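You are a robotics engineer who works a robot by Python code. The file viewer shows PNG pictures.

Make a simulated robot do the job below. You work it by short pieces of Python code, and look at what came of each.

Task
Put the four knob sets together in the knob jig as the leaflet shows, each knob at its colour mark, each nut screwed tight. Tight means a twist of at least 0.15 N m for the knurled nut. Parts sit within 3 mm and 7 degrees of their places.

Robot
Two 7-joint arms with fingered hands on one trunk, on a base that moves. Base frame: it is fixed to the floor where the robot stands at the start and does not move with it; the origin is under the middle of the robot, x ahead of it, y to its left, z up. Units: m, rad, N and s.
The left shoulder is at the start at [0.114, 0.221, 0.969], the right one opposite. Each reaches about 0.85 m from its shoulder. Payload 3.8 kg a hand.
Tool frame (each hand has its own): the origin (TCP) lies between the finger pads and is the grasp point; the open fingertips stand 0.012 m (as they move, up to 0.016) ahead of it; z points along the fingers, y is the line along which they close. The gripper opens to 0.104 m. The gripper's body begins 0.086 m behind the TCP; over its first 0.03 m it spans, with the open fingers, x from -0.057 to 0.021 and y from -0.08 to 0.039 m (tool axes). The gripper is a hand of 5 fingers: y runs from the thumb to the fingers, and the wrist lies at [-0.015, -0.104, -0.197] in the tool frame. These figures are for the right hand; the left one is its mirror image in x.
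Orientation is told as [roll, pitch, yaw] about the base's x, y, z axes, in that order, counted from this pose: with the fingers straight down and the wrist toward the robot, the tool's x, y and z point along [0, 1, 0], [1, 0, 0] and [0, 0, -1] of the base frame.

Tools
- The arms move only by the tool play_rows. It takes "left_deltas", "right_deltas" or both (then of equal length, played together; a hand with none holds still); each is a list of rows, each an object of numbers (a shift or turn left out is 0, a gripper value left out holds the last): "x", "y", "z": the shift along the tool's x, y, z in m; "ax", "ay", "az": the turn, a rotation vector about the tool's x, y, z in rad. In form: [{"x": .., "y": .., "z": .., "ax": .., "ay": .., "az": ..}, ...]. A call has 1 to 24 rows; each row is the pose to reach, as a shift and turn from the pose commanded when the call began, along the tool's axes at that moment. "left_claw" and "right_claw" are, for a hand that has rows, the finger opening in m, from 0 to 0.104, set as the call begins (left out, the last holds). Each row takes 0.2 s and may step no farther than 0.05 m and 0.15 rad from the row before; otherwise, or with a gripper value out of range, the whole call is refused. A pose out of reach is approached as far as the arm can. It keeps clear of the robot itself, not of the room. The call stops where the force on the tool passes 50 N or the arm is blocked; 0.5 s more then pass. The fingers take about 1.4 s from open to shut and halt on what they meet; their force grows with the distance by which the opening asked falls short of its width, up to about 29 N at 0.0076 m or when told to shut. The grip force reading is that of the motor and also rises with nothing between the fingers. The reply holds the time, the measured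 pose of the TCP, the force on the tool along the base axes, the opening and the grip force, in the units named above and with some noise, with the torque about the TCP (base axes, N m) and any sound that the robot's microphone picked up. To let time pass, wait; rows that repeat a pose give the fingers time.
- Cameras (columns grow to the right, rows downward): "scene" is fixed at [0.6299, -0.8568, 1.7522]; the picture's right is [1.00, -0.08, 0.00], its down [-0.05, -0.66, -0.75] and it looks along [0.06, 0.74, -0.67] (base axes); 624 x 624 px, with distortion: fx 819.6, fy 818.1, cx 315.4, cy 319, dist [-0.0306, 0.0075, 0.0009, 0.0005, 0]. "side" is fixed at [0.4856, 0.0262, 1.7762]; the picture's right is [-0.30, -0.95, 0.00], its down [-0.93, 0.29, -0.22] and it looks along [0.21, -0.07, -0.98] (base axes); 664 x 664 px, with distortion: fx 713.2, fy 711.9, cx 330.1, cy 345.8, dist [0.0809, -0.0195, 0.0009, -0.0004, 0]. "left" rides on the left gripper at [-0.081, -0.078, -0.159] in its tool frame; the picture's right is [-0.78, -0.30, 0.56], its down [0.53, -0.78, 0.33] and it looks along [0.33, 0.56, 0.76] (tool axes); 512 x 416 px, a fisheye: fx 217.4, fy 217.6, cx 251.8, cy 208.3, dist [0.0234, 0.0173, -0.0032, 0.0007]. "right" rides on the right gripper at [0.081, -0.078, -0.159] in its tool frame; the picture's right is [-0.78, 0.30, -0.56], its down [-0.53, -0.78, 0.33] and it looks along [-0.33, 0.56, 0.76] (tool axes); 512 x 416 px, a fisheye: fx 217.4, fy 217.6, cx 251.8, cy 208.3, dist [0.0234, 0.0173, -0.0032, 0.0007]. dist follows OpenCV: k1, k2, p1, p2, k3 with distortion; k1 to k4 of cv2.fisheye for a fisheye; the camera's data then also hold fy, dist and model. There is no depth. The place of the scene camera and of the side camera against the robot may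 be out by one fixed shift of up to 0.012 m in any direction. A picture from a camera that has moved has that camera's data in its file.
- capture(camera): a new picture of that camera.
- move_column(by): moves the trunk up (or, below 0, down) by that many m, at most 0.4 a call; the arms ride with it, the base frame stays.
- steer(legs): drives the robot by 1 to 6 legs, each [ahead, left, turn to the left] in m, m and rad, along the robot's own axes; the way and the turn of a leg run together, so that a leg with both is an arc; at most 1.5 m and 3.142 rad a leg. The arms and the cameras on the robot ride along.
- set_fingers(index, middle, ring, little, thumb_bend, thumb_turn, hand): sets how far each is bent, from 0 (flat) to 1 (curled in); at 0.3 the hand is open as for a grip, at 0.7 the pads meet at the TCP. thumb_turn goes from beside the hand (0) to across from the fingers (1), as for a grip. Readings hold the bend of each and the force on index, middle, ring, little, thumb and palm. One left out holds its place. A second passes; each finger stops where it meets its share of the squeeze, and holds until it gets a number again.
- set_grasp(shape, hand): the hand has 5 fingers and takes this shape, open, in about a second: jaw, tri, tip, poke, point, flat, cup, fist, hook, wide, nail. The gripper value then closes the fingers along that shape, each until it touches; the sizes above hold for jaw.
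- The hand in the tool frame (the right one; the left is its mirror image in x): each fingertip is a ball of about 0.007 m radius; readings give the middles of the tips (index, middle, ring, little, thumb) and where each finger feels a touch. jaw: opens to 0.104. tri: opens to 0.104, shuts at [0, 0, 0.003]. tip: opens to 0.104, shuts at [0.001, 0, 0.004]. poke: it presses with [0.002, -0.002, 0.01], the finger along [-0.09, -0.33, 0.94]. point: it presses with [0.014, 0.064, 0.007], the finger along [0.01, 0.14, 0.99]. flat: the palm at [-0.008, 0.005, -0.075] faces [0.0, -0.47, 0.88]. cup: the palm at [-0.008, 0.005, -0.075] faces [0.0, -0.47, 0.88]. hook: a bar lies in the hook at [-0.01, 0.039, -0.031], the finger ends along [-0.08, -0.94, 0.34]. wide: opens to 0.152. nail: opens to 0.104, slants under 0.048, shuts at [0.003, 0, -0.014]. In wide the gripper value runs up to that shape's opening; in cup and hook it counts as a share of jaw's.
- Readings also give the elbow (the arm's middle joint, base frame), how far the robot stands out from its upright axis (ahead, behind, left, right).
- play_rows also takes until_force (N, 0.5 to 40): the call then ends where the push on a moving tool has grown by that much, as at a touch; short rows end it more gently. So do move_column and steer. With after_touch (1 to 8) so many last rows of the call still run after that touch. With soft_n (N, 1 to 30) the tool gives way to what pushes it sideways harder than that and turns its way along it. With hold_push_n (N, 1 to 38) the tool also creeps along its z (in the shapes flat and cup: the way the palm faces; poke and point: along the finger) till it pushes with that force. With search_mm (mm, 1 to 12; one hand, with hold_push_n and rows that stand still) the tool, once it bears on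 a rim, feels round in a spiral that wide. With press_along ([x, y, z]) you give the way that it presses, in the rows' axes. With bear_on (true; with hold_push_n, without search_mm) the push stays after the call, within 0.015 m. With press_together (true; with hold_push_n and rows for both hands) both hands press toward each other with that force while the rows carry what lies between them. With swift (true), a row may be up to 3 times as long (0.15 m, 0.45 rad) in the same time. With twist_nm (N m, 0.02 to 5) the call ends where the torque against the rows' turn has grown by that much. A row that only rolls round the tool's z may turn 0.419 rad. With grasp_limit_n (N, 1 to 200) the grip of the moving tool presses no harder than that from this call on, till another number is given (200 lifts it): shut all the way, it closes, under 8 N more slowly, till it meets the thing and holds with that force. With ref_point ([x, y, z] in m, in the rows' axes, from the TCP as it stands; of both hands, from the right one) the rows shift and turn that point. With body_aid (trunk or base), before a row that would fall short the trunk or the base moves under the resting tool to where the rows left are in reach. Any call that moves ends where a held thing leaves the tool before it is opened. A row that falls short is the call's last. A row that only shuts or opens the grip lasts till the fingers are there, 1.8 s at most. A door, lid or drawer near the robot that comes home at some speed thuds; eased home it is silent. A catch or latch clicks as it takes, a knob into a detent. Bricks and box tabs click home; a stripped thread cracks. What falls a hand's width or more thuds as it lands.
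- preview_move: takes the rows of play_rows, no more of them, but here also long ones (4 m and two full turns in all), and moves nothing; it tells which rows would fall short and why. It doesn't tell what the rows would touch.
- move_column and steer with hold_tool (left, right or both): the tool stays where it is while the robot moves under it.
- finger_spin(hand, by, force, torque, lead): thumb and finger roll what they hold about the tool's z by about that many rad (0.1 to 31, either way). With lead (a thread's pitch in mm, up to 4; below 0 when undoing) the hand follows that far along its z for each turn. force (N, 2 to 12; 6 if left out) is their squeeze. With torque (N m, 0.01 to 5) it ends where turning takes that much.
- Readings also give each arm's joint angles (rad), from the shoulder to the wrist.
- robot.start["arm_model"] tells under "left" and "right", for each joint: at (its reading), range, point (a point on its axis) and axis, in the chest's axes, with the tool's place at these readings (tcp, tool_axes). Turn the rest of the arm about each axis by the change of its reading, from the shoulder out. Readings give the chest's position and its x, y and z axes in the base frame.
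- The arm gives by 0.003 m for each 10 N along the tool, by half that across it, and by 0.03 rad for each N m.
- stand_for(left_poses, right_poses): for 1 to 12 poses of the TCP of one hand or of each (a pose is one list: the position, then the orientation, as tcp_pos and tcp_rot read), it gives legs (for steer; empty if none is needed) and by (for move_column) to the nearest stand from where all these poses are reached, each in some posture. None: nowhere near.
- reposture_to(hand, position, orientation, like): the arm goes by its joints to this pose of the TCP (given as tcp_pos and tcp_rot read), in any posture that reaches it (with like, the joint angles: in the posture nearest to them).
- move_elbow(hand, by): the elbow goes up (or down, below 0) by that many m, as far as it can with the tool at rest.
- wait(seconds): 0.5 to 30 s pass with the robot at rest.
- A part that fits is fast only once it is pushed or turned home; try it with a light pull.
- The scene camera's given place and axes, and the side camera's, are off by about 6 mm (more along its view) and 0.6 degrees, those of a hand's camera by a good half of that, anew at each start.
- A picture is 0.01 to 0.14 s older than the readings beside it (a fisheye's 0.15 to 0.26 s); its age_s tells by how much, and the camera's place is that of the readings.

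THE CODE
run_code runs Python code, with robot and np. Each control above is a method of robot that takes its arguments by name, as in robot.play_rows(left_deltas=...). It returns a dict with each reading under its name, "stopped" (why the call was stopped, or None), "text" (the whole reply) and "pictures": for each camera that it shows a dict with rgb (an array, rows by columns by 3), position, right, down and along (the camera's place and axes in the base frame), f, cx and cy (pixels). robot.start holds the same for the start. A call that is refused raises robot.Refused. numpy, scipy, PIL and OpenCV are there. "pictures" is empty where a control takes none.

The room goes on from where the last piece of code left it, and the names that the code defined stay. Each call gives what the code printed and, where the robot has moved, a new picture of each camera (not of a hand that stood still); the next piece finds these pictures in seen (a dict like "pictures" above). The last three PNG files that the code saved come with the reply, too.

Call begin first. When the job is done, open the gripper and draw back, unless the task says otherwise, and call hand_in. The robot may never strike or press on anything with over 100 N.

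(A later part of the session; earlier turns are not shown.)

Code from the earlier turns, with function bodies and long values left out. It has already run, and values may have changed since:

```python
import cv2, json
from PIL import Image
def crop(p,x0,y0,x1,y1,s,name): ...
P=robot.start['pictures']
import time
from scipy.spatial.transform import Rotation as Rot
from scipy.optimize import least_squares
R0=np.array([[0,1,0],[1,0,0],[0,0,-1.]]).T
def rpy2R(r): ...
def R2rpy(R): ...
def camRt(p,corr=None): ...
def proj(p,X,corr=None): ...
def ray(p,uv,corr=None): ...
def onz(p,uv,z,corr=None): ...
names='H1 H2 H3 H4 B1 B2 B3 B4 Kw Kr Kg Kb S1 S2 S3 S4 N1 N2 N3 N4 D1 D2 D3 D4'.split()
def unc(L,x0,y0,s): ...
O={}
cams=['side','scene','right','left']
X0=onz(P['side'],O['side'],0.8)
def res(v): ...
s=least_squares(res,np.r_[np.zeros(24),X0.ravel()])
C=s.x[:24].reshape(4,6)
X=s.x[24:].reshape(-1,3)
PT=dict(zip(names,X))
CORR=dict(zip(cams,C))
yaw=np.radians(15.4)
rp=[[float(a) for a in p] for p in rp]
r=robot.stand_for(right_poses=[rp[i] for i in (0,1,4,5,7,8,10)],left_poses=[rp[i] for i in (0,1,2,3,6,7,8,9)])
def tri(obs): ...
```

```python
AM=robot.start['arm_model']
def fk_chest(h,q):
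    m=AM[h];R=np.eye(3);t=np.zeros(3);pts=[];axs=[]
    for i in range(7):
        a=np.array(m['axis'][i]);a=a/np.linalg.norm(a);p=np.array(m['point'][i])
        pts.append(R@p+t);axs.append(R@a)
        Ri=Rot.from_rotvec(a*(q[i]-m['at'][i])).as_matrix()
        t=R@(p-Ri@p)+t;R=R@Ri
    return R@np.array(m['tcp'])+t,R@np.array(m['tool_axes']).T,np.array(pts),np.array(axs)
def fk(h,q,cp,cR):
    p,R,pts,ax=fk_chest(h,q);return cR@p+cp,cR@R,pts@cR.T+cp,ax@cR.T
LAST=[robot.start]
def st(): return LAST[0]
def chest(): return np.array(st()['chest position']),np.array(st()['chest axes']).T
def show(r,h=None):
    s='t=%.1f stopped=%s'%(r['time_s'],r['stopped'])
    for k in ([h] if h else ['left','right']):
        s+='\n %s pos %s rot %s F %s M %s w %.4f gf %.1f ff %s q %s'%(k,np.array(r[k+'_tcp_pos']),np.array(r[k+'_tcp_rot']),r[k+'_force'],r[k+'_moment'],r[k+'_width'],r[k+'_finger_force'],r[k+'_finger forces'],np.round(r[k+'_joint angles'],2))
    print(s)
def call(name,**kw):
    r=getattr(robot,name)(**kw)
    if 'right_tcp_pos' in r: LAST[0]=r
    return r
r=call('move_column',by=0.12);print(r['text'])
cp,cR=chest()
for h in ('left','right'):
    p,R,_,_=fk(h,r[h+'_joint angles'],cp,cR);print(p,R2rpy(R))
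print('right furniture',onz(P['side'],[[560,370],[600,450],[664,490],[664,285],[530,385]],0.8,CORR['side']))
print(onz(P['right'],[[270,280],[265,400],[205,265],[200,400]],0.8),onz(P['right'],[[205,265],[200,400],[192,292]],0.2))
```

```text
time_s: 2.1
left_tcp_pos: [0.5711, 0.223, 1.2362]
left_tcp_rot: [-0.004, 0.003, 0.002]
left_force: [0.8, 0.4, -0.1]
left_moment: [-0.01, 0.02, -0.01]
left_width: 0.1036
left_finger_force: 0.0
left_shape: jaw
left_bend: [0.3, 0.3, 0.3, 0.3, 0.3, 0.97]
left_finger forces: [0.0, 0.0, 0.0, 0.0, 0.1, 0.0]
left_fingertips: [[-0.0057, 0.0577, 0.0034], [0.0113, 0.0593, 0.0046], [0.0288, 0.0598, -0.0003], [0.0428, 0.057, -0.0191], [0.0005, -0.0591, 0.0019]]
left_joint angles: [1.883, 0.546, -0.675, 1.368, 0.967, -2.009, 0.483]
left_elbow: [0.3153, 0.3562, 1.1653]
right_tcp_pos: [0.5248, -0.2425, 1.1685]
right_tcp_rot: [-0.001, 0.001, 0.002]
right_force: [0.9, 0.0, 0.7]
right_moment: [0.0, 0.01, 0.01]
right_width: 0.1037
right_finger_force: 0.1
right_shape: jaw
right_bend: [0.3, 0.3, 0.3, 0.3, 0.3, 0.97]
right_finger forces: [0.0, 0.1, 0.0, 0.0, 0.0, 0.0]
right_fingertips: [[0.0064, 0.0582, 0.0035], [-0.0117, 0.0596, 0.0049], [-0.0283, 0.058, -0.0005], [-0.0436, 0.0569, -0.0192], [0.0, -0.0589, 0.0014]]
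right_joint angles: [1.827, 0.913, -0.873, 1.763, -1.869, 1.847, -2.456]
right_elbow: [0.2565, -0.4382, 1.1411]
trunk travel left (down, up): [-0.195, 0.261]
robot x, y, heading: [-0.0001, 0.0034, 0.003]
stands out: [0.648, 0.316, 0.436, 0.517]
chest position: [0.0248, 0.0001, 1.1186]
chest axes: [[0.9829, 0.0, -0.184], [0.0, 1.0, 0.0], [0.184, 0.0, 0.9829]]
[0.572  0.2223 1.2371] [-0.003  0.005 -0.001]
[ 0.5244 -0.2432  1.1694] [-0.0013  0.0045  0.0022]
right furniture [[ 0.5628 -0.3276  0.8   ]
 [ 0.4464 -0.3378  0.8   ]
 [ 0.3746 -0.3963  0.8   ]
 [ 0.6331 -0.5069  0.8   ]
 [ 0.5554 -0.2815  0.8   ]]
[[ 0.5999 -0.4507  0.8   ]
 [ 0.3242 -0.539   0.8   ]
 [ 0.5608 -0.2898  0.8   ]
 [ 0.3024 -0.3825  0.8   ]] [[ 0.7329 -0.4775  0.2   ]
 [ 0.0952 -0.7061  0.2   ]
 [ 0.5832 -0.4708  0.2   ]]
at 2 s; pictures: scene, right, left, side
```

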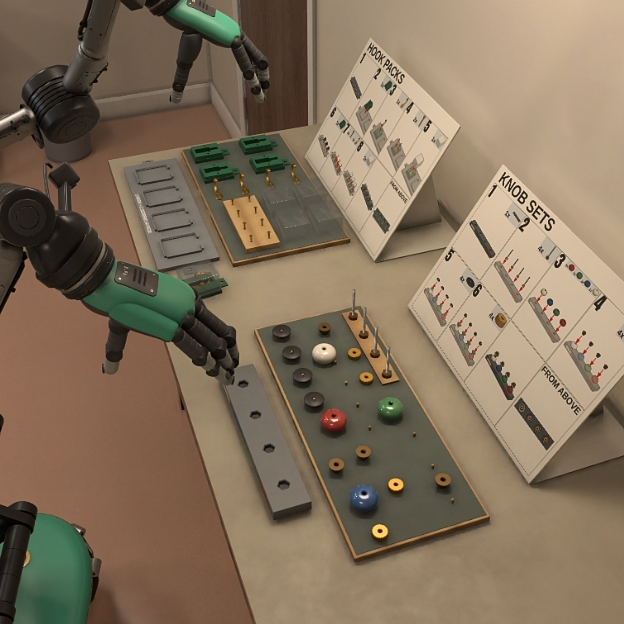

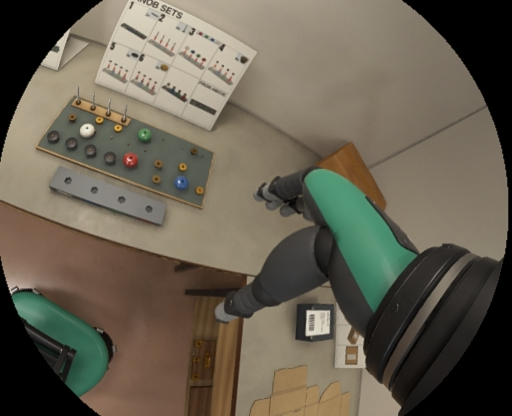

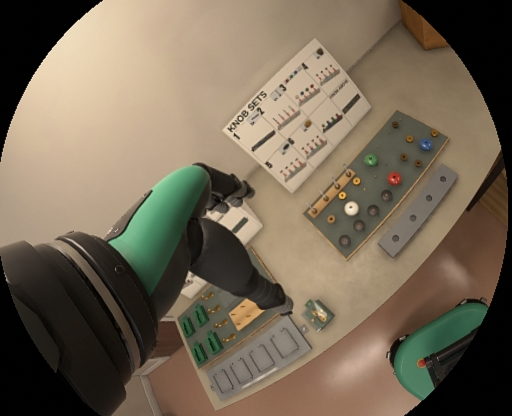

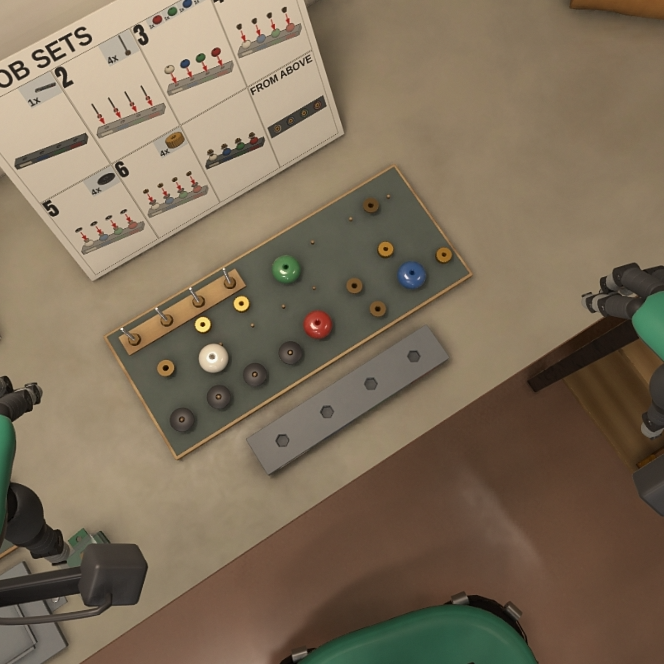

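```python
def ik(h,pos,R,cp,cR,q0=None,it=80):
    rg=np.array(AM[h]['range']);mid=rg.mean(1);half=(rg[:,1]-rg[:,0])/2
    q=np.array(q0 if q0 is not None else st()[h+'_joint angles'],float)
    for k in range(it):
        p,Rr,pts,ax=fk(h,q,cp,cR)
        e=np.r_[pos-p,0.2*Rot.from_matrix(R@Rr.T).as_rotvec()]
        J=np.r_[np.cross(ax,p-pts).T,0.2*ax.T]
        Ji=J.T@np.linalg.inv(J@J.T+1e-4*np.eye(6))
        m=np.minimum(q-rg[:,0],rg[:,1]-q)
        g=-np.sign(q-mid)*np.exp(-m/0.3)*0.3
        dq=Ji@e+(np.eye(7)-Ji@J)@g*(k<it-15)
        n=np.abs(dq).max()
        if n>0.3:dq*=0.3/n
        q=np.clip(q+dq,rg[:,0],rg[:,1])
    p,Rr,pts,ax=fk(h,q,cp,cR)
    err=np.linalg.norm(np.r_[pos-p,0.2*Rot.from_matrix(R@Rr.T).as_rotvec()])
    m=np.minimum(q-rg[:,0],rg[:,1]-q)
    return q,err,m.min(),int(m.argmin()),pts[3]
cp0,cR0=chest()
T=[('H1',.06),('H4',.06),('H1',.15),('H4',.15),('B1',0),('B4',0),('S4',0),('N4',0),('D1',0),('S1',0)]
t0=time.time()
for bx,by,bh in [(0.22,0,0),(0.25,0.05,0),(0.22,-0.05,0.26),(0.2,0.05,0.26)]:
    Rz=Rot.from_euler('z',bh).as_matrix();cp=Rz@cp0+[bx,by,0];cR=Rz@cR0
    for h,yw in (('right',0.27),('right',0.8),('left',-0.3)):
        o=[]
        for n,dz in T:
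            q,e,m,j,el=ik(h,PT[n]+[0,0,dz],rpy2R([0,0,yw]),cp,cR,it=50)
            o.append('%s:%s'%(n,('%.2f(j%d)'%(m,j+1)) if e<.002 else 'X%.3f'%e))
        print((bx,by,bh),h,yw,' '.join(o))
print(time.time()-t0)
```

```text
(0.22, 0, 0) right 0.27 H1:0.24(j4) H4:0.04(j4) H1:0.25(j4) H4:0.06(j4) B1:0.21(j2) B4:0.66(j2) S4:0.54(j7) N4:0.53(j7) D1:0.36(j2) S1:0.35(j2)
(0.22, 0, 0) right 0.8 H1:0.22(j4) H4:0.16(j4) H1:0.23(j4) H4:0.15(j7) B1:0.32(j2) B4:0.23(j7) S4:X0.084 N4:X0.078 D1:0.53(j2) S1:0.48(j2)
(0.22, 0, 0) left -0.3 H1:X0.023 H4:0.53(j6) H1:X0.016 H4:0.54(j2) B1:0.56(j4) B4:0.74(j6) S4:0.26(j2) N4:0.17(j2) D1:0.12(j4) S1:0.39(j4)
(0.25, 0.05, 0) right 0.27 H1:0.03(j4) H4:X0.035 H1:0.05(j4) H4:X0.023 B1:0.42(j2) B4:0.69(j5) S4:0.48(j7) N4:0.42(j7) D1:0.50(j2) S1:0.52(j2)
(0.25, 0.05, 0) right 0.8 H1:0.02(j4) H4:X0.003 H1:0.04(j4) H4:X0.004 B1:0.54(j2) B4:0.28(j7) S4:X0.094 N4:X0.107 D1:0.54(j5) S1:0.67(j2)
(0.25, 0.05, 0) left -0.3 H1:X0.014 H4:0.35(j2) H1:X0.008 H4:0.36(j2) B1:0.44(j4) B4:0.69(j6) S4:0.13(j2) N4:0.00(j2) D1:0.04(j4) S1:0.29(j4)
(0.22, -0.05, 0.26) right 0.27 H1:0.21(j4) H4:X0.060 H1:0.22(j4) H4:X0.044 B1:0.42(j2) B4:0.68(j5) S4:0.64(j5) N4:0.33(j4) D1:0.49(j2) S1:0.52(j2)
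(0.22, -0.05, 0.26) right 0.8 H1:0.15(j4) H4:X0.017 H1:0.16(j4) H4:X0.008 B1:0.56(j2) B4:0.45(j7) S4:X0.029 N4:X0.033 D1:0.56(j5) S1:0.67(j5)
(0.22, -0.05, 0.26) left -0.3 H1:0.09(j4) H4:0.43(j2) H1:0.10(j4) H4:0.43(j2) B1:0.83(j6) B4:0.76(j2) S4:X0.061 N4:X0.015 D1:0.35(j4) S1:0.63(j4)
(0.2, 0.05, 0.26) right 0.27 H1:X0.018 H4:X0.042 H1:X0.010 H4:X0.029 B1:0.69(j5) B4:0.65(j5) S4:0.42(j7) N4:0.45(j7) D1:0.49(j4) S1:0.54(j5)
(0.2, 0.05, 0.26) right 0.8 H1:X0.018 H4:X0.023 H1:X0.010 H4:X0.025 B1:0.55(j7) B4:0.23(j7) S4:X0.107 N4:X0.133 D1:0.46(j4) S1:0.65(j5)
(0.2, 0.05, 0.26) left -0.3 H1:0.30(j4) H4:0.08(j2) H1:0.31(j4) H4:0.08(j2) B1:0.82(j6) B4:0.47(j2) S4:X0.350 N4:X0.307 D1:0.43(j4) S1:0.72(j4)
6.242359638214111
at 2 s; pictures: none, as the robot has not moved
```

```python
for bx,by,bh,dz0 in [(0.17,0,0,0),(0.17,0.0,0,0.08),(0.2,0.0,0,0.08),(0.17,-0.08,0.26,0.08),(0.17,0.06,0,0.08)]:
    Rz=Rot.from_euler('z',bh).as_matrix();cp=Rz@cp0+[bx,by,dz0];cR=Rz@cR0
    for h,yw in (('right',0.0),('right',0.4),('left',0),('left',-0.4)):
        o=[]
        for n,dz in T:
            q,e,m,j,el=ik(h,PT[n]+[0,0,dz],rpy2R([0,0,yw]),cp,cR,it=45)
            o.append('%s:%s'%(n,('%.2f(j%d)'%(m,j+1)) if e<.002 else 'X%.3f'%e))
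        print((bx,by,bh,dz0),h,yw,' '.join(o))
```

```text
(0.17, 0, 0, 0) right 0.0 H1:0.43(j4) H4:0.21(j4) H1:0.44(j4) H4:0.23(j4) B1:X0.015 B4:0.49(j2) S4:0.71(j5) N4:0.57(j5) D1:0.27(j2) S1:0.21(j2)
(0.17, 0, 0, 0) right 0.4 H1:0.36(j4) H4:0.24(j4) H1:0.37(j4) H4:0.26(j4) B1:0.14(j2) B4:0.59(j2) S4:0.15(j7) N4:0.24(j7) D1:0.41(j2) S1:0.35(j2)
(0.17, 0, 0, 0) left 0 H1:0.13(j4) H4:0.44(j2) H1:0.14(j4) H4:0.44(j2) B1:0.71(j6) B4:0.66(j6) S4:X0.133 N4:X0.055 D1:0.27(j4) S1:0.55(j4)
(0.17, 0, 0, 0) left -0.4 H1:0.11(j4) H4:0.57(j2) H1:0.12(j4) H4:0.57(j2) B1:0.81(j4) B4:0.81(j6) S4:X0.078 N4:0.09(j2) D1:0.32(j4) S1:0.61(j4)
(0.17, 0.0, 0, 0.08) right 0.0 H1:0.49(j4) H4:0.28(j4) H1:0.42(j4) H4:0.21(j4) B1:X0.058 B4:0.46(j2) S4:0.63(j5) N4:0.43(j5) D1:0.23(j2) S1:0.16(j2)
(0.17, 0.0, 0, 0.08) right 0.4 H1:0.39(j5) H4:0.31(j4) H1:0.35(j4) H4:0.24(j4) B1:0.09(j2) B4:0.56(j2) S4:0.13(j7) N4:0.30(j7) D1:0.37(j2) S1:0.30(j2)
(0.17, 0.0, 0, 0.08) left 0 H1:0.20(j4) H4:0.44(j2) H1:0.12(j4) H4:0.44(j2) B1:0.80(j4) B4:0.77(j6) S4:X0.082 N4:X0.059 D1:0.39(j4) S1:0.66(j4)
(0.17, 0.0, 0, 0.08) left -0.4 H1:0.18(j4) H4:0.57(j2) H1:0.11(j4) H4:0.57(j2) B1:0.87(j4) B4:0.89(j2) S4:X0.030 N4:X0.007 D1:0.44(j4) S1:0.72(j4)
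(0.2, 0.0, 0, 0.08) right 0.0 H1:0.42(j4) H4:0.18(j4) H1:0.35(j4) H4:0.10(j4) B1:0.02(j2) B4:0.52(j2) S4:0.55(j5) N4:0.37(j5) D1:0.23(j2) S1:0.20(j2)
(0.2, 0.0, 0, 0.08) right 0.4 H1:0.34(j4) H4:0.20(j4) H1:0.27(j4) H4:0.13(j4) B1:0.18(j2) B4:0.63(j2) S4:0.30(j7) N4:0.37(j7) D1:0.38(j2) S1:0.33(j2)
(0.2, 0.0, 0, 0.08) left 0 H1:0.11(j4) H4:0.40(j6) H1:0.03(j4) H4:0.43(j2) B1:0.67(j4) B4:0.72(j6) S4:X0.126 N4:X0.046 D1:0.29(j4) S1:0.54(j4)
(0.2, 0.0, 0, 0.08) left -0.4 H1:0.09(j4) H4:0.58(j2) H1:0.01(j4) H4:0.57(j6) B1:0.74(j4) B4:0.90(j6) S4:0.02(j2) N4:0.11(j2) D1:0.33(j4) S1:0.60(j4)
(0.17, -0.08, 0.26, 0.08) right 0.0 H1:0.50(j6) H4:0.17(j4) H1:0.48(j4) H4:0.09(j4) B1:X0.026 B4:0.62(j2) S4:0.48(j5) N4:0.30(j5) D1:0.28(j2) S1:0.24(j2)
(0.17, -0.08, 0.26, 0.08) right 0.4 H1:0.43(j5) H4:0.16(j4) H1:0.37(j4) H4:0.08(j4) B1:0.22(j2) B4:0.65(j5) S4:0.51(j7) N4:0.54(j5) D1:0.43(j2) S1:0.39(j2)
(0.17, -0.08, 0.26, 0.08) left 0 H1:0.30(j4) H4:0.40(j2) H1:0.23(j4) H4:0.40(j2) B1:0.94(j6) B4:0.61(j2) S4:X0.113 N4:X0.081 D1:0.61(j4) S1:0.92(j4)
(0.17, -0.08, 0.26, 0.08) left -0.4 H1:0.33(j4) H4:0.51(j2) H1:0.25(j4) H4:0.52(j2) B1:0.95(j2) B4:0.63(j2) S4:X0.115 N4:X0.080 D1:0.70(j4) S1:1.02(j4)
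(0.17, 0.06, 0, 0.08) right 0.0 H1:0.33(j4) H4:0.26(j4) H1:0.26(j4) H4:0.18(j4) B1:0.22(j2) B4:0.61(j5) S4:0.68(j5) N4:0.52(j5) D1:0.42(j2) S1:0.38(j2)
(0.17, 0.06, 0, 0.08) right 0.4 H1:0.29(j4) H4:0.31(j4) H1:0.22(j4) H4:0.24(j4) B1:0.35(j2) B4:0.63(j7) S4:X0.013 N4:0.06(j7) D1:0.39(j5) S1:0.50(j5)
(0.17, 0.06, 0, 0.08) left 0 H1:0.32(j4) H4:0.23(j2) H1:0.25(j4) H4:0.23(j2) B1:0.77(j6) B4:0.69(j2) S4:X0.164 N4:X0.319 D1:0.43(j4) S1:0.69(j4)
(0.17, 0.06, 0, 0.08) left -0.4 H1:0.28(j4) H4:0.36(j2) H1:0.21(j4) H4:0.37(j2) B1:0.86(j4) B4:0.75(j2) S4:X0.148 N4:X0.267 D1:0.45(j4) S1:0.72(j4)
at 2 s; pictures: none, as the robot has not moved
```

```python
r=call('move_column',by=0.02)
r=call('steer',legs=[[0.18,0.047,0]]);print(r['text'])
```

```text
time_s: 5.7
left_tcp_pos: [0.7527, 0.2682, 1.2573]
left_tcp_rot: [-0.004, 0.001, -0.004]
left_force: [0.4, 0.5, 0.1]
left_moment: [-0.03, 0.01, 0.06]
left_width: 0.1036
left_finger_force: 0.0
left_shape: jaw
left_bend: [0.3, 0.3, 0.3, 0.3, 0.3, 0.97]
left_finger forces: [0.1, 0.0, 0.1, 0.0, 0.1, 0.0]
left_fingertips: [[-0.0057, 0.0577, 0.0034], [0.0113, 0.0593, 0.0046], [0.0288, 0.0598, -0.0003], [0.0428, 0.057, -0.0191], [0.0005, -0.0591, 0.0019]]
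left_joint angles: [1.843, 0.522, -0.648, 1.346, 0.925, -2.009, 0.459]
left_elbow: [0.4975, 0.3977, 1.1858]
right_tcp_pos: [0.705, -0.1978, 1.19]
right_tcp_rot: [-0.001, -0.001, -0.002]
right_force: [-0.2, 0.3, 0.8]
right_moment: [0.01, 0.01, 0.0]
right_width: 0.1037
right_finger_force: 0.1
right_shape: jaw
right_bend: [0.3, 0.3, 0.3, 0.3, 0.3, 0.97]
right_finger forces: [0.0, 0.1, 0.0, 0.0, 0.1, 0.1]
right_fingertips: [[0.0064, 0.0582, 0.0035], [-0.0117, 0.0596, 0.0049], [-0.0283, 0.058, -0.0005], [-0.0436, 0.0569, -0.0192], [0.0, -0.0589, 0.0014]]
right_joint angles: [1.827, 0.916, -0.916, 1.744, -1.862, 1.817, -2.459]
right_elbow: [0.4295, -0.3927, 1.1688]
trunk travel left (down, up): [-0.212, 0.244]
robot x, y, heading: [0.1811, 0.0509, -0.005]
stands out: [0.646, 0.356, 0.43, 0.517]
chest position: [0.1975, 0.0471, 1.1384]
chest axes: [[0.9876, -0.003, -0.1571], [0.003, 1.0, -0.0003], [0.1571, -0.0002, 0.9876]]
at 6 s; pictures: scene, right, left, side
```

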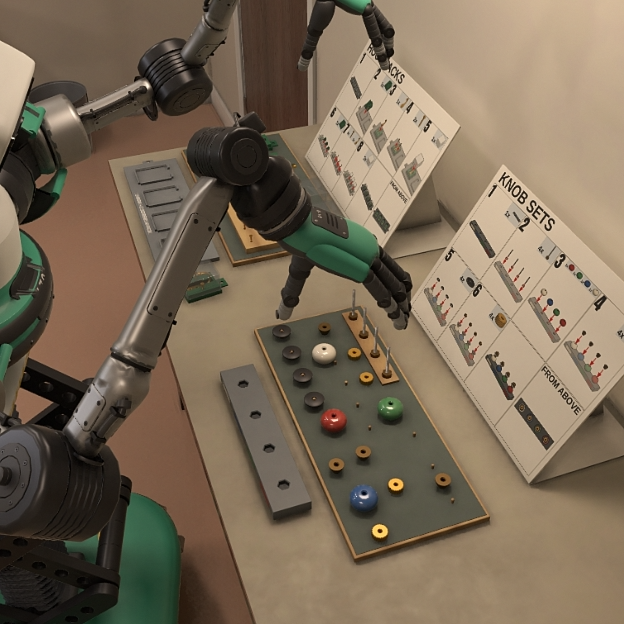

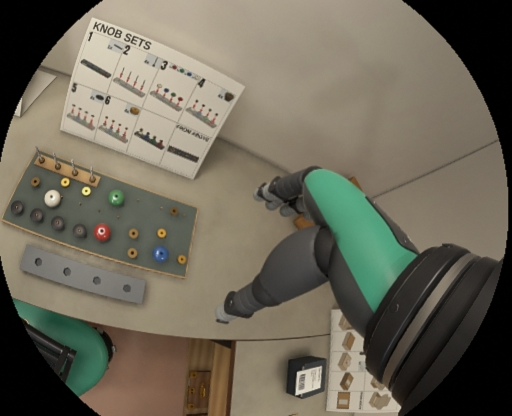

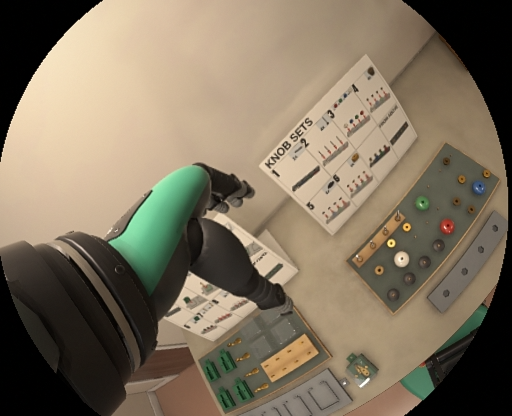

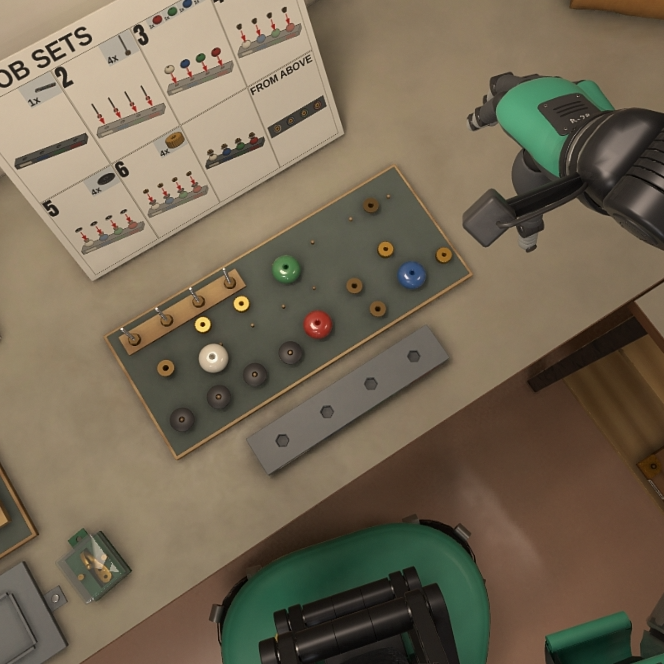

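```python
def pose(h,r=None):
    r=r or st(); return np.array(r[h+'_tcp_pos']),rpy2R(r[h+'_tcp_rot'])
def mkrow(d,rv=(0,0,0)):
    return dict(x=float(d[0]),y=float(d[1]),z=float(d[2]),ax=float(rv[0]),ay=float(rv[1]),az=float(rv[2]))
def rows_to(h,pos,R,step=0.025,astep=0.1,nmin=1,base=None):
    p0,Rc=base or pose(h)
    d=Rc.T@(np.array(pos,float)-p0); rv=Rot.from_matrix(Rc.T@R).as_rotvec() if R is not None else np.zeros(3)
    n=int(max(nmin,np.ceil(np.linalg.norm(d)/step),np.ceil(np.linalg.norm(rv)/astep)))
    return d,rv,n
def goto(h,pos,rot=None,step=0.025,astep=0.1,nmin=1,hold=0,**kw):
    R=None if rot is None else (rot if np.ndim(rot)==2 else rpy2R(rot))
    while True:
        d,rv,n=rows_to(h,pos,R,step,astep,nmin)
        m=min(n,24-hold)
        rows=[mkrow(d*(i+1)/n,rv*(i+1)/n) for i in range(m)]
        rows+= [rows[-1]]*hold
        r=call('play_rows',**{h+'_deltas':rows},**kw)
        if r['stopped']: print('STOPPED',r['stopped']); return r
        if m==n: return r
def rel(h,d,n=1,hold=0,rv=(0,0,0),**kw):
    p0,Rc=pose(h); d=Rc.T@np.array(d,float); rv=Rc.T@np.array(rv,float)
    rows=[mkrow(d*(i+1)/n,rv*(i+1)/n) for i in range(n)]; rows+=[rows[-1]]*hold
    return call('play_rows',**{h+'_deltas':rows},**kw)
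def claw(h,w,n=1,**kw):
    return call('play_rows',**{h+'_deltas':[mkrow([0,0,0])]*n,h+'_claw':float(w)},**kw)
def extra(r):
    return [l for l in r['text'].split('\n') if not l.startswith(('left_','right_','time_s','trunk tr','robot x','stands out','chest '))]
r=robot.capture(camera='right');print(r.keys(), r['text'][:300])
L=[]
for i in range(6):
    r=call('wait',seconds=0.5);L.append(r['right_tcp_pos']+r['right_tcp_rot']+r['right_force']+r['right_moment'])
print(np.array(L))
for sh in ('tri','tip','nail'):
    r=call('set_grasp',shape=sh,hand='right')
    for w in (0.05,0.036,0.02,0.005):
        r=claw('right',w);print(sh,w,r['right_width'],r['right_fingertips'],extra(r))
```

```text
dict_keys(['stopped', 'text', 'taken', 'pictures']) taken
[[ 0.7049 -0.1968  1.1911 -0.001  -0.003  -0.002  -0.6    -0.6     0.4     0.04   -0.02   -0.02  ]
 [ 0.7048 -0.1968  1.1911 -0.001  -0.003  -0.002  -0.9     0.2     0.     -0.03   -0.02    0.01  ]
 [ 0.7048 -0.1968  1.1912 -0.001  -0.003  -0.002  -0.1     0.7    -0.2     0.01   -0.02    0.    ]
 [ 0.7048 -0.1968  1.1912 -0.001  -0.003  -0.002   0.3     0.      0.5     0.01   -0.01    0.02  ]
 [ 0.7048 -0.1968  1.1912 -0.001  -0.003  -0.002   0.3    -1.2    -0.4    -0.01    0.      0.    ]
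 [ 0.7048 -0.1968  1.1912 -0.001  -0.003  -0.002  -0.3     1.1     0.6    -0.01   -0.01    0.01  ]]
tri 0.05 0.0488 [[0.0094, 0.032, 0.0039], [-0.0078, 0.0324, 0.0037], [-0.0254, -0.0071, -0.0543], [-0.0358, -0.0086, -0.061], [0.0003, -0.0325, 0.0035]] ["right joints allow a turn about the tool's z of: [1.92, -0.524]"]
tri 0.036 0.0354 [[0.0083, 0.0256, 0.0038], [-0.0081, 0.025, 0.0033], [-0.0254, -0.0071, -0.0543], [-0.0355, -0.0086, -0.0627], [-0.0007, -0.0249, 0.0028]] ["right joints allow a turn about the tool's z of: [1.92, -0.524]"]
tri 0.02 0.0195 [[0.0081, 0.0169, 0.0038], [-0.0097, 0.0162, 0.0045], [-0.0254, -0.0071, -0.0543], [-0.0355, -0.0086, -0.0627], [-0.0006, -0.0174, 0.0035]] ["right joints allow a turn about the tool's z of: [1.92, -0.524]"]
tri 0.005 0.0063 [[0.0083, 0.0096, 0.0039], [-0.0092, 0.0093, 0.0042], [-0.025, -0.0069, -0.0553], [-0.0355, -0.0086, -0.0627], [0.0002, -0.0104, 0.0021]] ["right joints allow a turn about the tool's z of: [1.92, -0.524]"]
tip 0.05 0.0496 [[0.0003, 0.0323, 0.0041], [-0.0088, -0.0036, -0.0474], [-0.025, -0.0072, -0.0539], [-0.0355, -0.0086, -0.0627], [0.0002, -0.0323, 0.0029]] ["right joints allow a turn about the tool's z of: [1.92, -0.524]"]
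tip 0.036 0.0341 [[-0.0007, 0.0248, 0.0042], [-0.0095, -0.0027, -0.0471], [-0.025, -0.0072, -0.0539], [-0.0355, -0.0086, -0.0627], [-0.0011, -0.0245, 0.0029]] ["right joints allow a turn about the tool's z of: [1.92, -0.524]"]
tip 0.02 0.0205 [[0.0008, 0.016, 0.0028], [-0.0087, -0.0047, -0.047], [-0.0255, -0.007, -0.0565], [-0.0368, -0.0078, -0.0616], [0.0001, -0.0162, 0.0023]] ["right joints allow a turn about the tool's z of: [1.92, -0.524]"]
tip 0.005 0.0065 [[0.0022, 0.005, 0.0023], [-0.0082, -0.0046, -0.0501], [-0.0245, -0.0073, -0.0568], [-0.036, -0.0082, -0.0642], [0.0007, -0.0046, 0.0007]] ["right joints allow a turn about the tool's z of: [1.92, -0.524]"]
nail 0.05 0.0501 [[0.0014, 0.0316, -0.0124], [-0.0092, -0.0042, -0.0463], [-0.0249, -0.0074, -0.0546], [-0.0369, -0.008, -0.0621], [0.0006, -0.0331, -0.0129]] ["right joints allow a turn about the tool's z of: [1.92, -0.524]"]
nail 0.036 0.0368 [[0.0013, 0.0256, -0.0151], [-0.0092, -0.0042, -0.0463], [-0.0247, -0.0065, -0.0559], [-0.0366, -0.0077, -0.0617], [0.0004, -0.0256, -0.015]] ["right joints allow a turn about the tool's z of: [1.92, -0.524]"]
nail 0.02 0.021 [[0.0016, 0.0178, -0.0143], [-0.0092, -0.0042, -0.0463], [-0.0247, -0.0065, -0.0559], [-0.0358, -0.0082, -0.0616], [0.0028, -0.0187, -0.0147]] ["right joints allow a turn about the tool's z of: [1.92, -0.524]"]
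nail 0.005 0.0052 [[0.0041, 0.0093, -0.0137], [-0.0092, -0.0042, -0.0463], [-0.0247, -0.0065, -0.0559], [-0.037, -0.008, -0.062], [0.0026, -0.0094, -0.0152]] ["right joints allow a turn about the tool's z of: [1.92, -0.524]"]
at 28 s; pictures: scene, right, side
```

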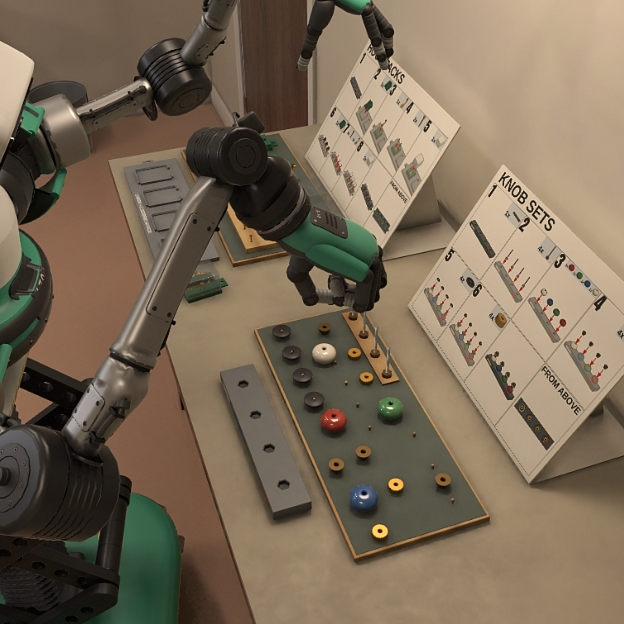

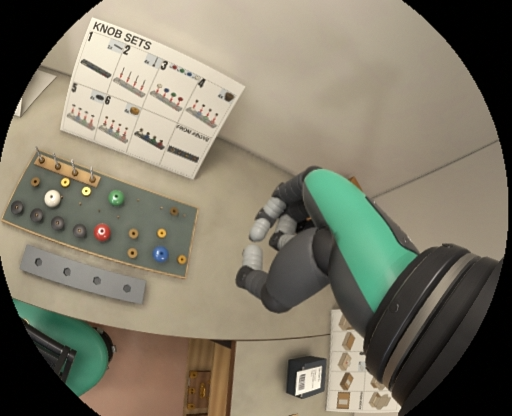

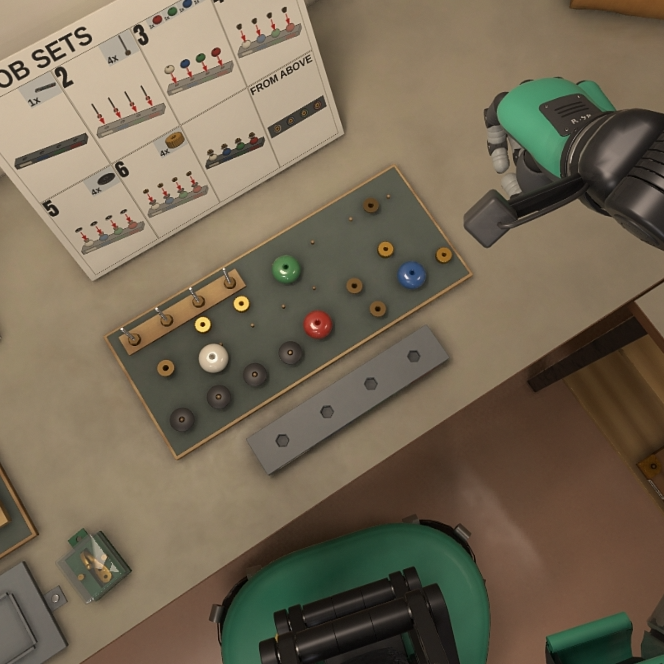

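```python
def snap(cam,n=3):
    ims=[];ps=[]
    for i in range(n):
        p=robot.capture(camera=cam)['pictures'][cam];ims.append(p['rgb'].astype(np.float32));ps.append(p)
    p=dict(ps[-1]);p['f32']=np.mean(ims,0);p['rgb']=np.clip(p['f32']+.5,0,255).astype(np.uint8);p['cam']=cam
    return p
r=call('set_grasp',shape='tip',hand='right');claw('right',0.06)
V=[]
def view(h,pos,rot,store=True):
    r=goto(h,pos,rot,step=0.03,hold=1); r=call('wait',seconds=0.5)
    p=snap(h);p['tcp']=pose(h)
    if store:V.append(p)
    print(len(V)-1,np.array(r[h+'_tcp_pos'])-pos,np.array(r[h+'_tcp_rot'])-rot,np.round(r[h+'_joint angles'],2))
    return p
view('right',[0.72,-0.2,0.96],[0,0,0])
view('right',[0.66,-0.15,0.91],[0,0,0.3])
view('right',[0.63,-0.03,0.90],[0,0,0.0])
for i,p in enumerate(V): crop(p,0,0,512,416,2.5,'v%d.png'%i)
```

```text
0 [-0.0025 -0.0011  0.0007] [-0.001 -0.003 -0.002] [ 1.35  1.15 -1.07  2.03 -2.12  1.33 -2.31]
1 [ 0.0013  0.0017 -0.0013] [0.001 0.004 0.006] [ 1.23  1.23 -1.12  2.21 -2.11  1.14 -2.44]
2 [ 0.     -0.0006  0.0016] [ 0.008  0.003 -0.002] [ 1.28  0.78 -1.25  2.26 -2.45  1.62 -1.82]
at 37 s; pictures: scene, right, side, v0.png, v1.png, v2.png
```

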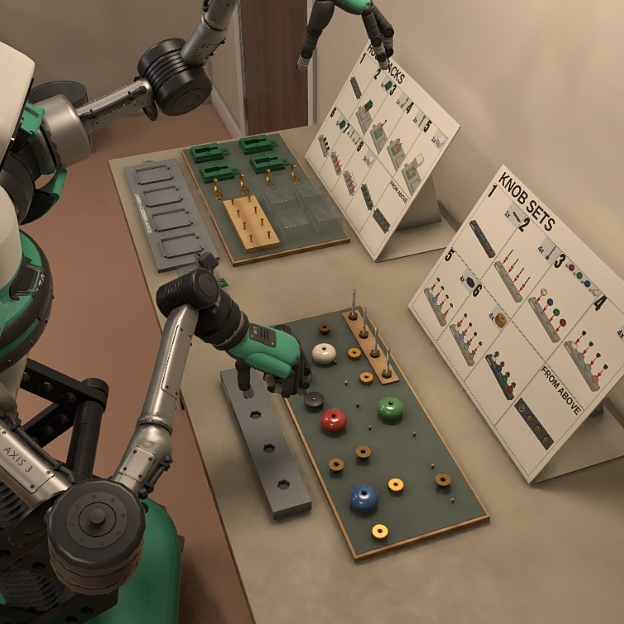

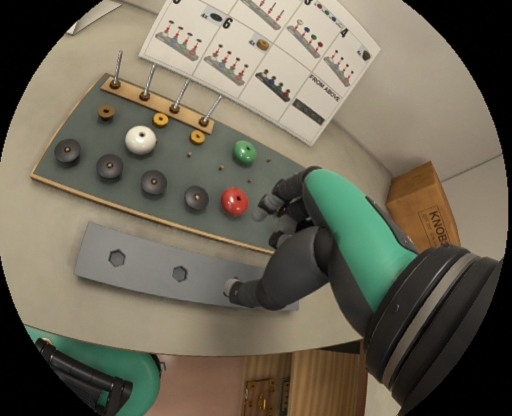

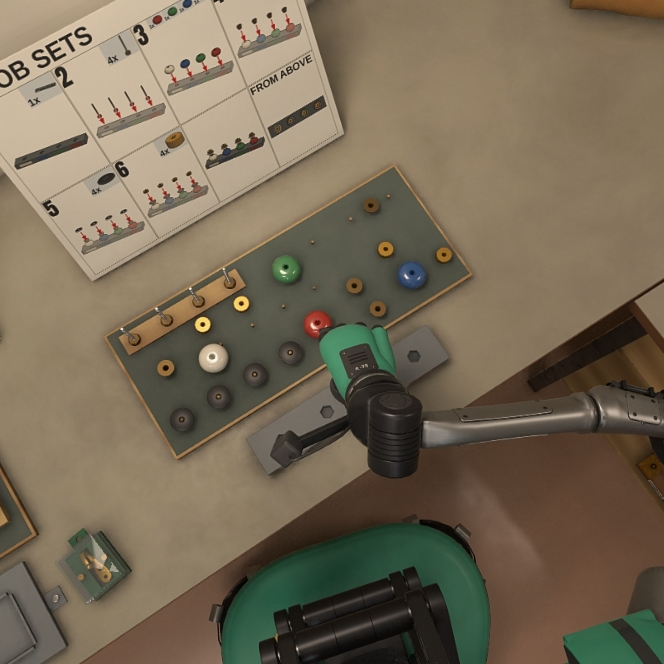

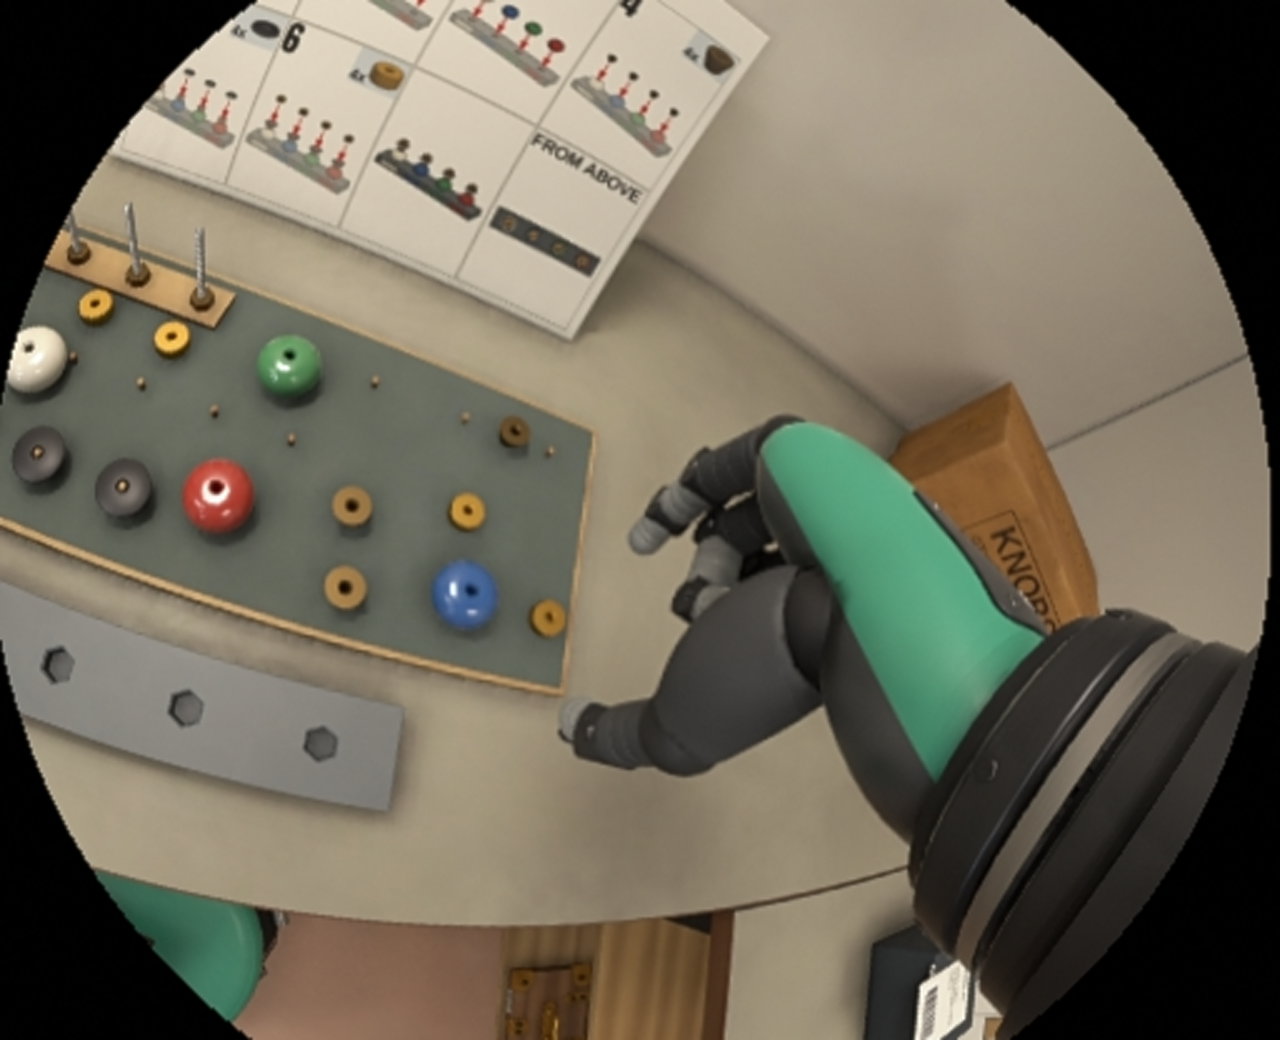

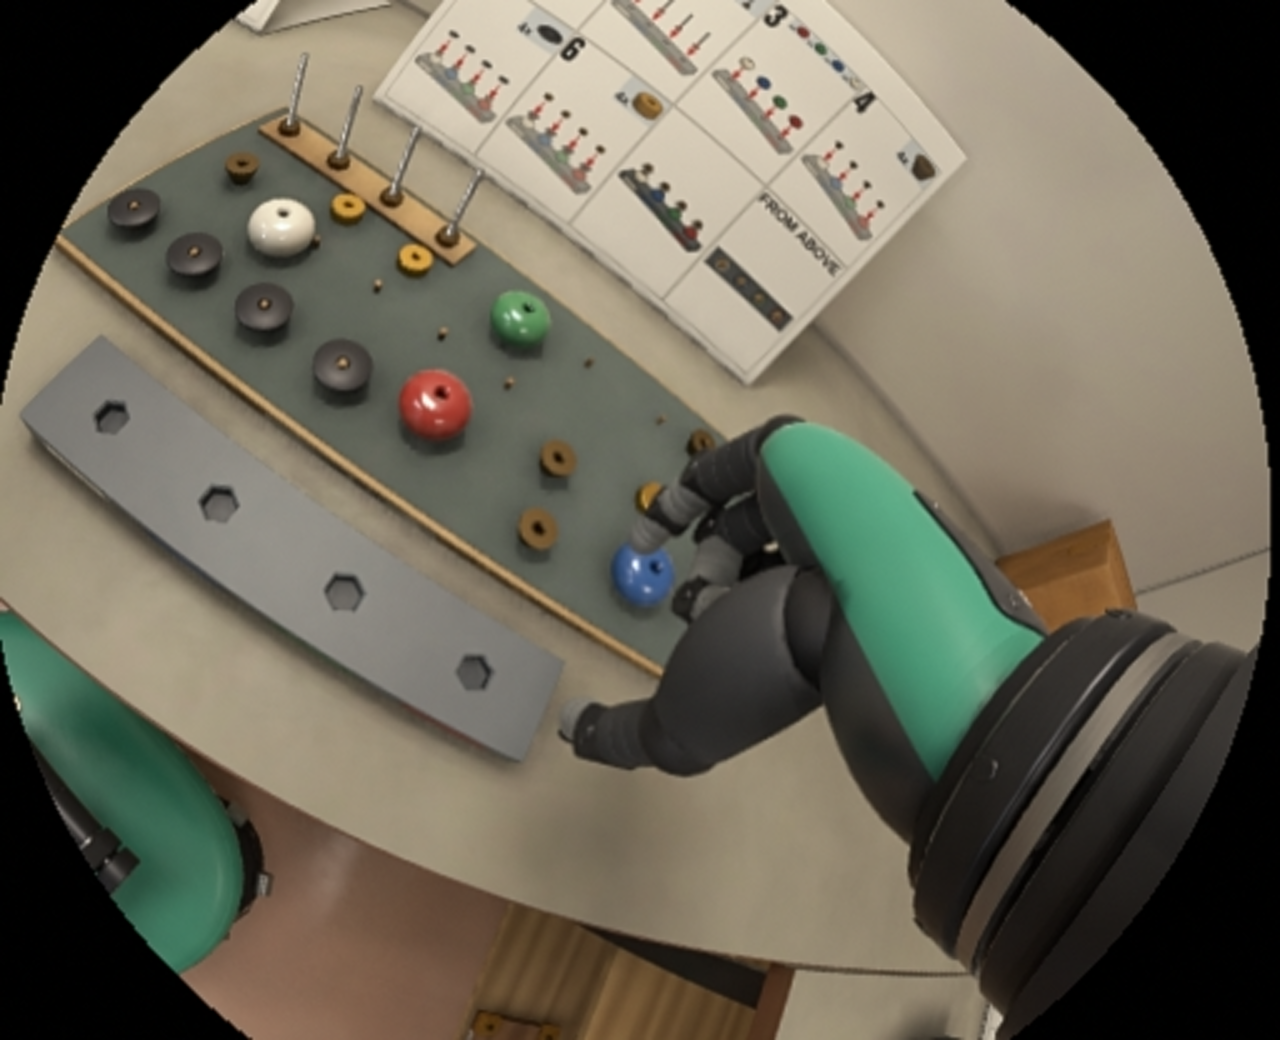

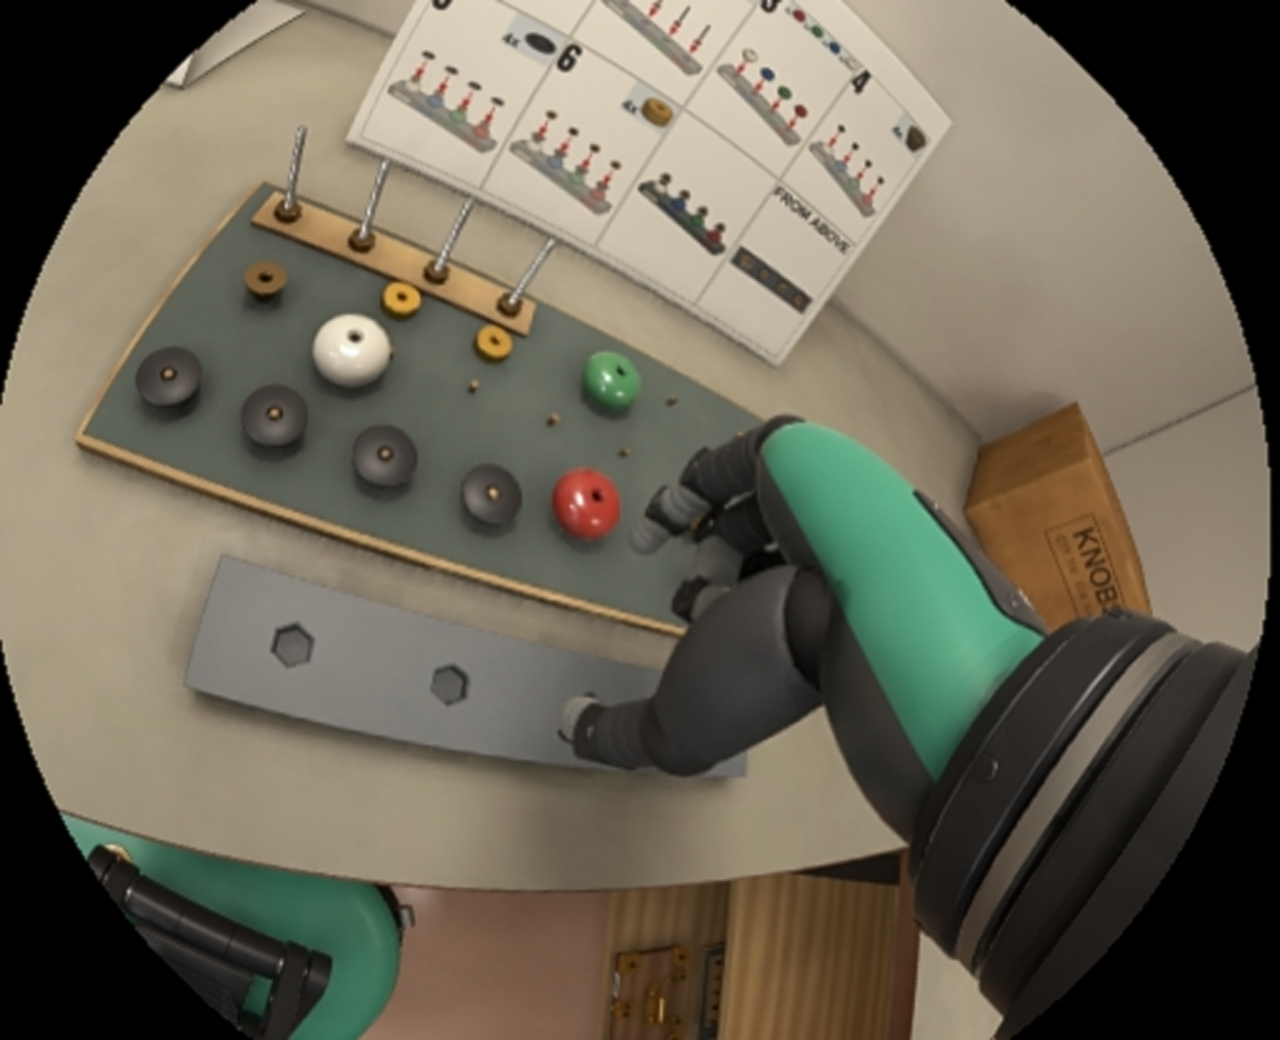

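```python
view('right',[0.66,0.05,0.91],[0,0,0.35])
view('right',[0.76,0.10,0.93],[0,0,0.2])
view('right',[0.83,0.0,0.925],[0,0,0.2])
view('right',[0.80,-0.12,0.91],[0,0,-0.3])
view('right',[0.70,-0.12,0.91],[0,0,-0.6])
view('right',[0.72,-0.10,0.92],[-0.35,0,0])
view('right',[0.76,-0.10,0.92],[0,-0.45,0.2])
view('right',[0.70,-0.03,0.92],[0.25,-0.2,0.5])
view('right',[0.70,-0.1,0.93],[0,0,0.1])
def sheet(ims,nc,name):
    ims=list(ims)
    while len(ims)%nc: ims.append(np.zeros_like(ims[0]))
    Image.fromarray(np.vstack([np.hstack(ims[i:i+nc]) for i in range(0,len(ims),nc)]).astype(np.uint8)).save(name)
sheet([p['rgb'] for p in V[3:]],3,'a.png')
```

```text
3 [ 0.0008 -0.0004 -0.0018] [-0.007 -0.005 -0.003] [ 1.35  0.58 -1.28  2.04 -2.38  1.44 -2.12]
4 [-0.0015 -0.0011 -0.0003] [0.003 0.005 0.002] [ 1.48  0.27 -1.28  1.54 -2.36  1.42 -2.15]
5 [0.     0.0001 0.0017] [ 0.    -0.001  0.004] [ 1.46  0.43 -1.22  1.4  -2.27  1.26 -2.42]
6 [ 0.0019  0.0005 -0.0003] [ 0.    -0.003  0.   ] [ 1.38  0.68 -1.2   1.64 -2.43  1.48 -1.97]
7 [-0.0035  0.     -0.0006] [-0.004  0.    -0.004] [ 1.38  0.78 -1.26  2.02 -2.42  1.82 -1.5 ]
8 [0.0003 0.0018 0.001 ] [ 0.001  0.004 -0.003] [ 1.52  0.7  -1.41  1.93 -2.43  1.68 -2.12]
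9 [-0.0008 -0.0011 -0.0009] [-0.002 -0.004  0.004] [ 1.3   1.06 -1.36  2.1  -2.81  0.89 -1.94]
10 [0.002  0.0003 0.0012] [ 0.005  0.001 -0.002] [ 1.44  1.03 -1.4   2.03 -2.    0.72 -2.47]
11 [-0.0005  0.0019  0.0004] [ 0.    -0.006 -0.003] [ 1.6   0.99 -1.44  2.09 -2.19  1.28 -2.07]
at 56 s; pictures: scene, right, side, a.png
```

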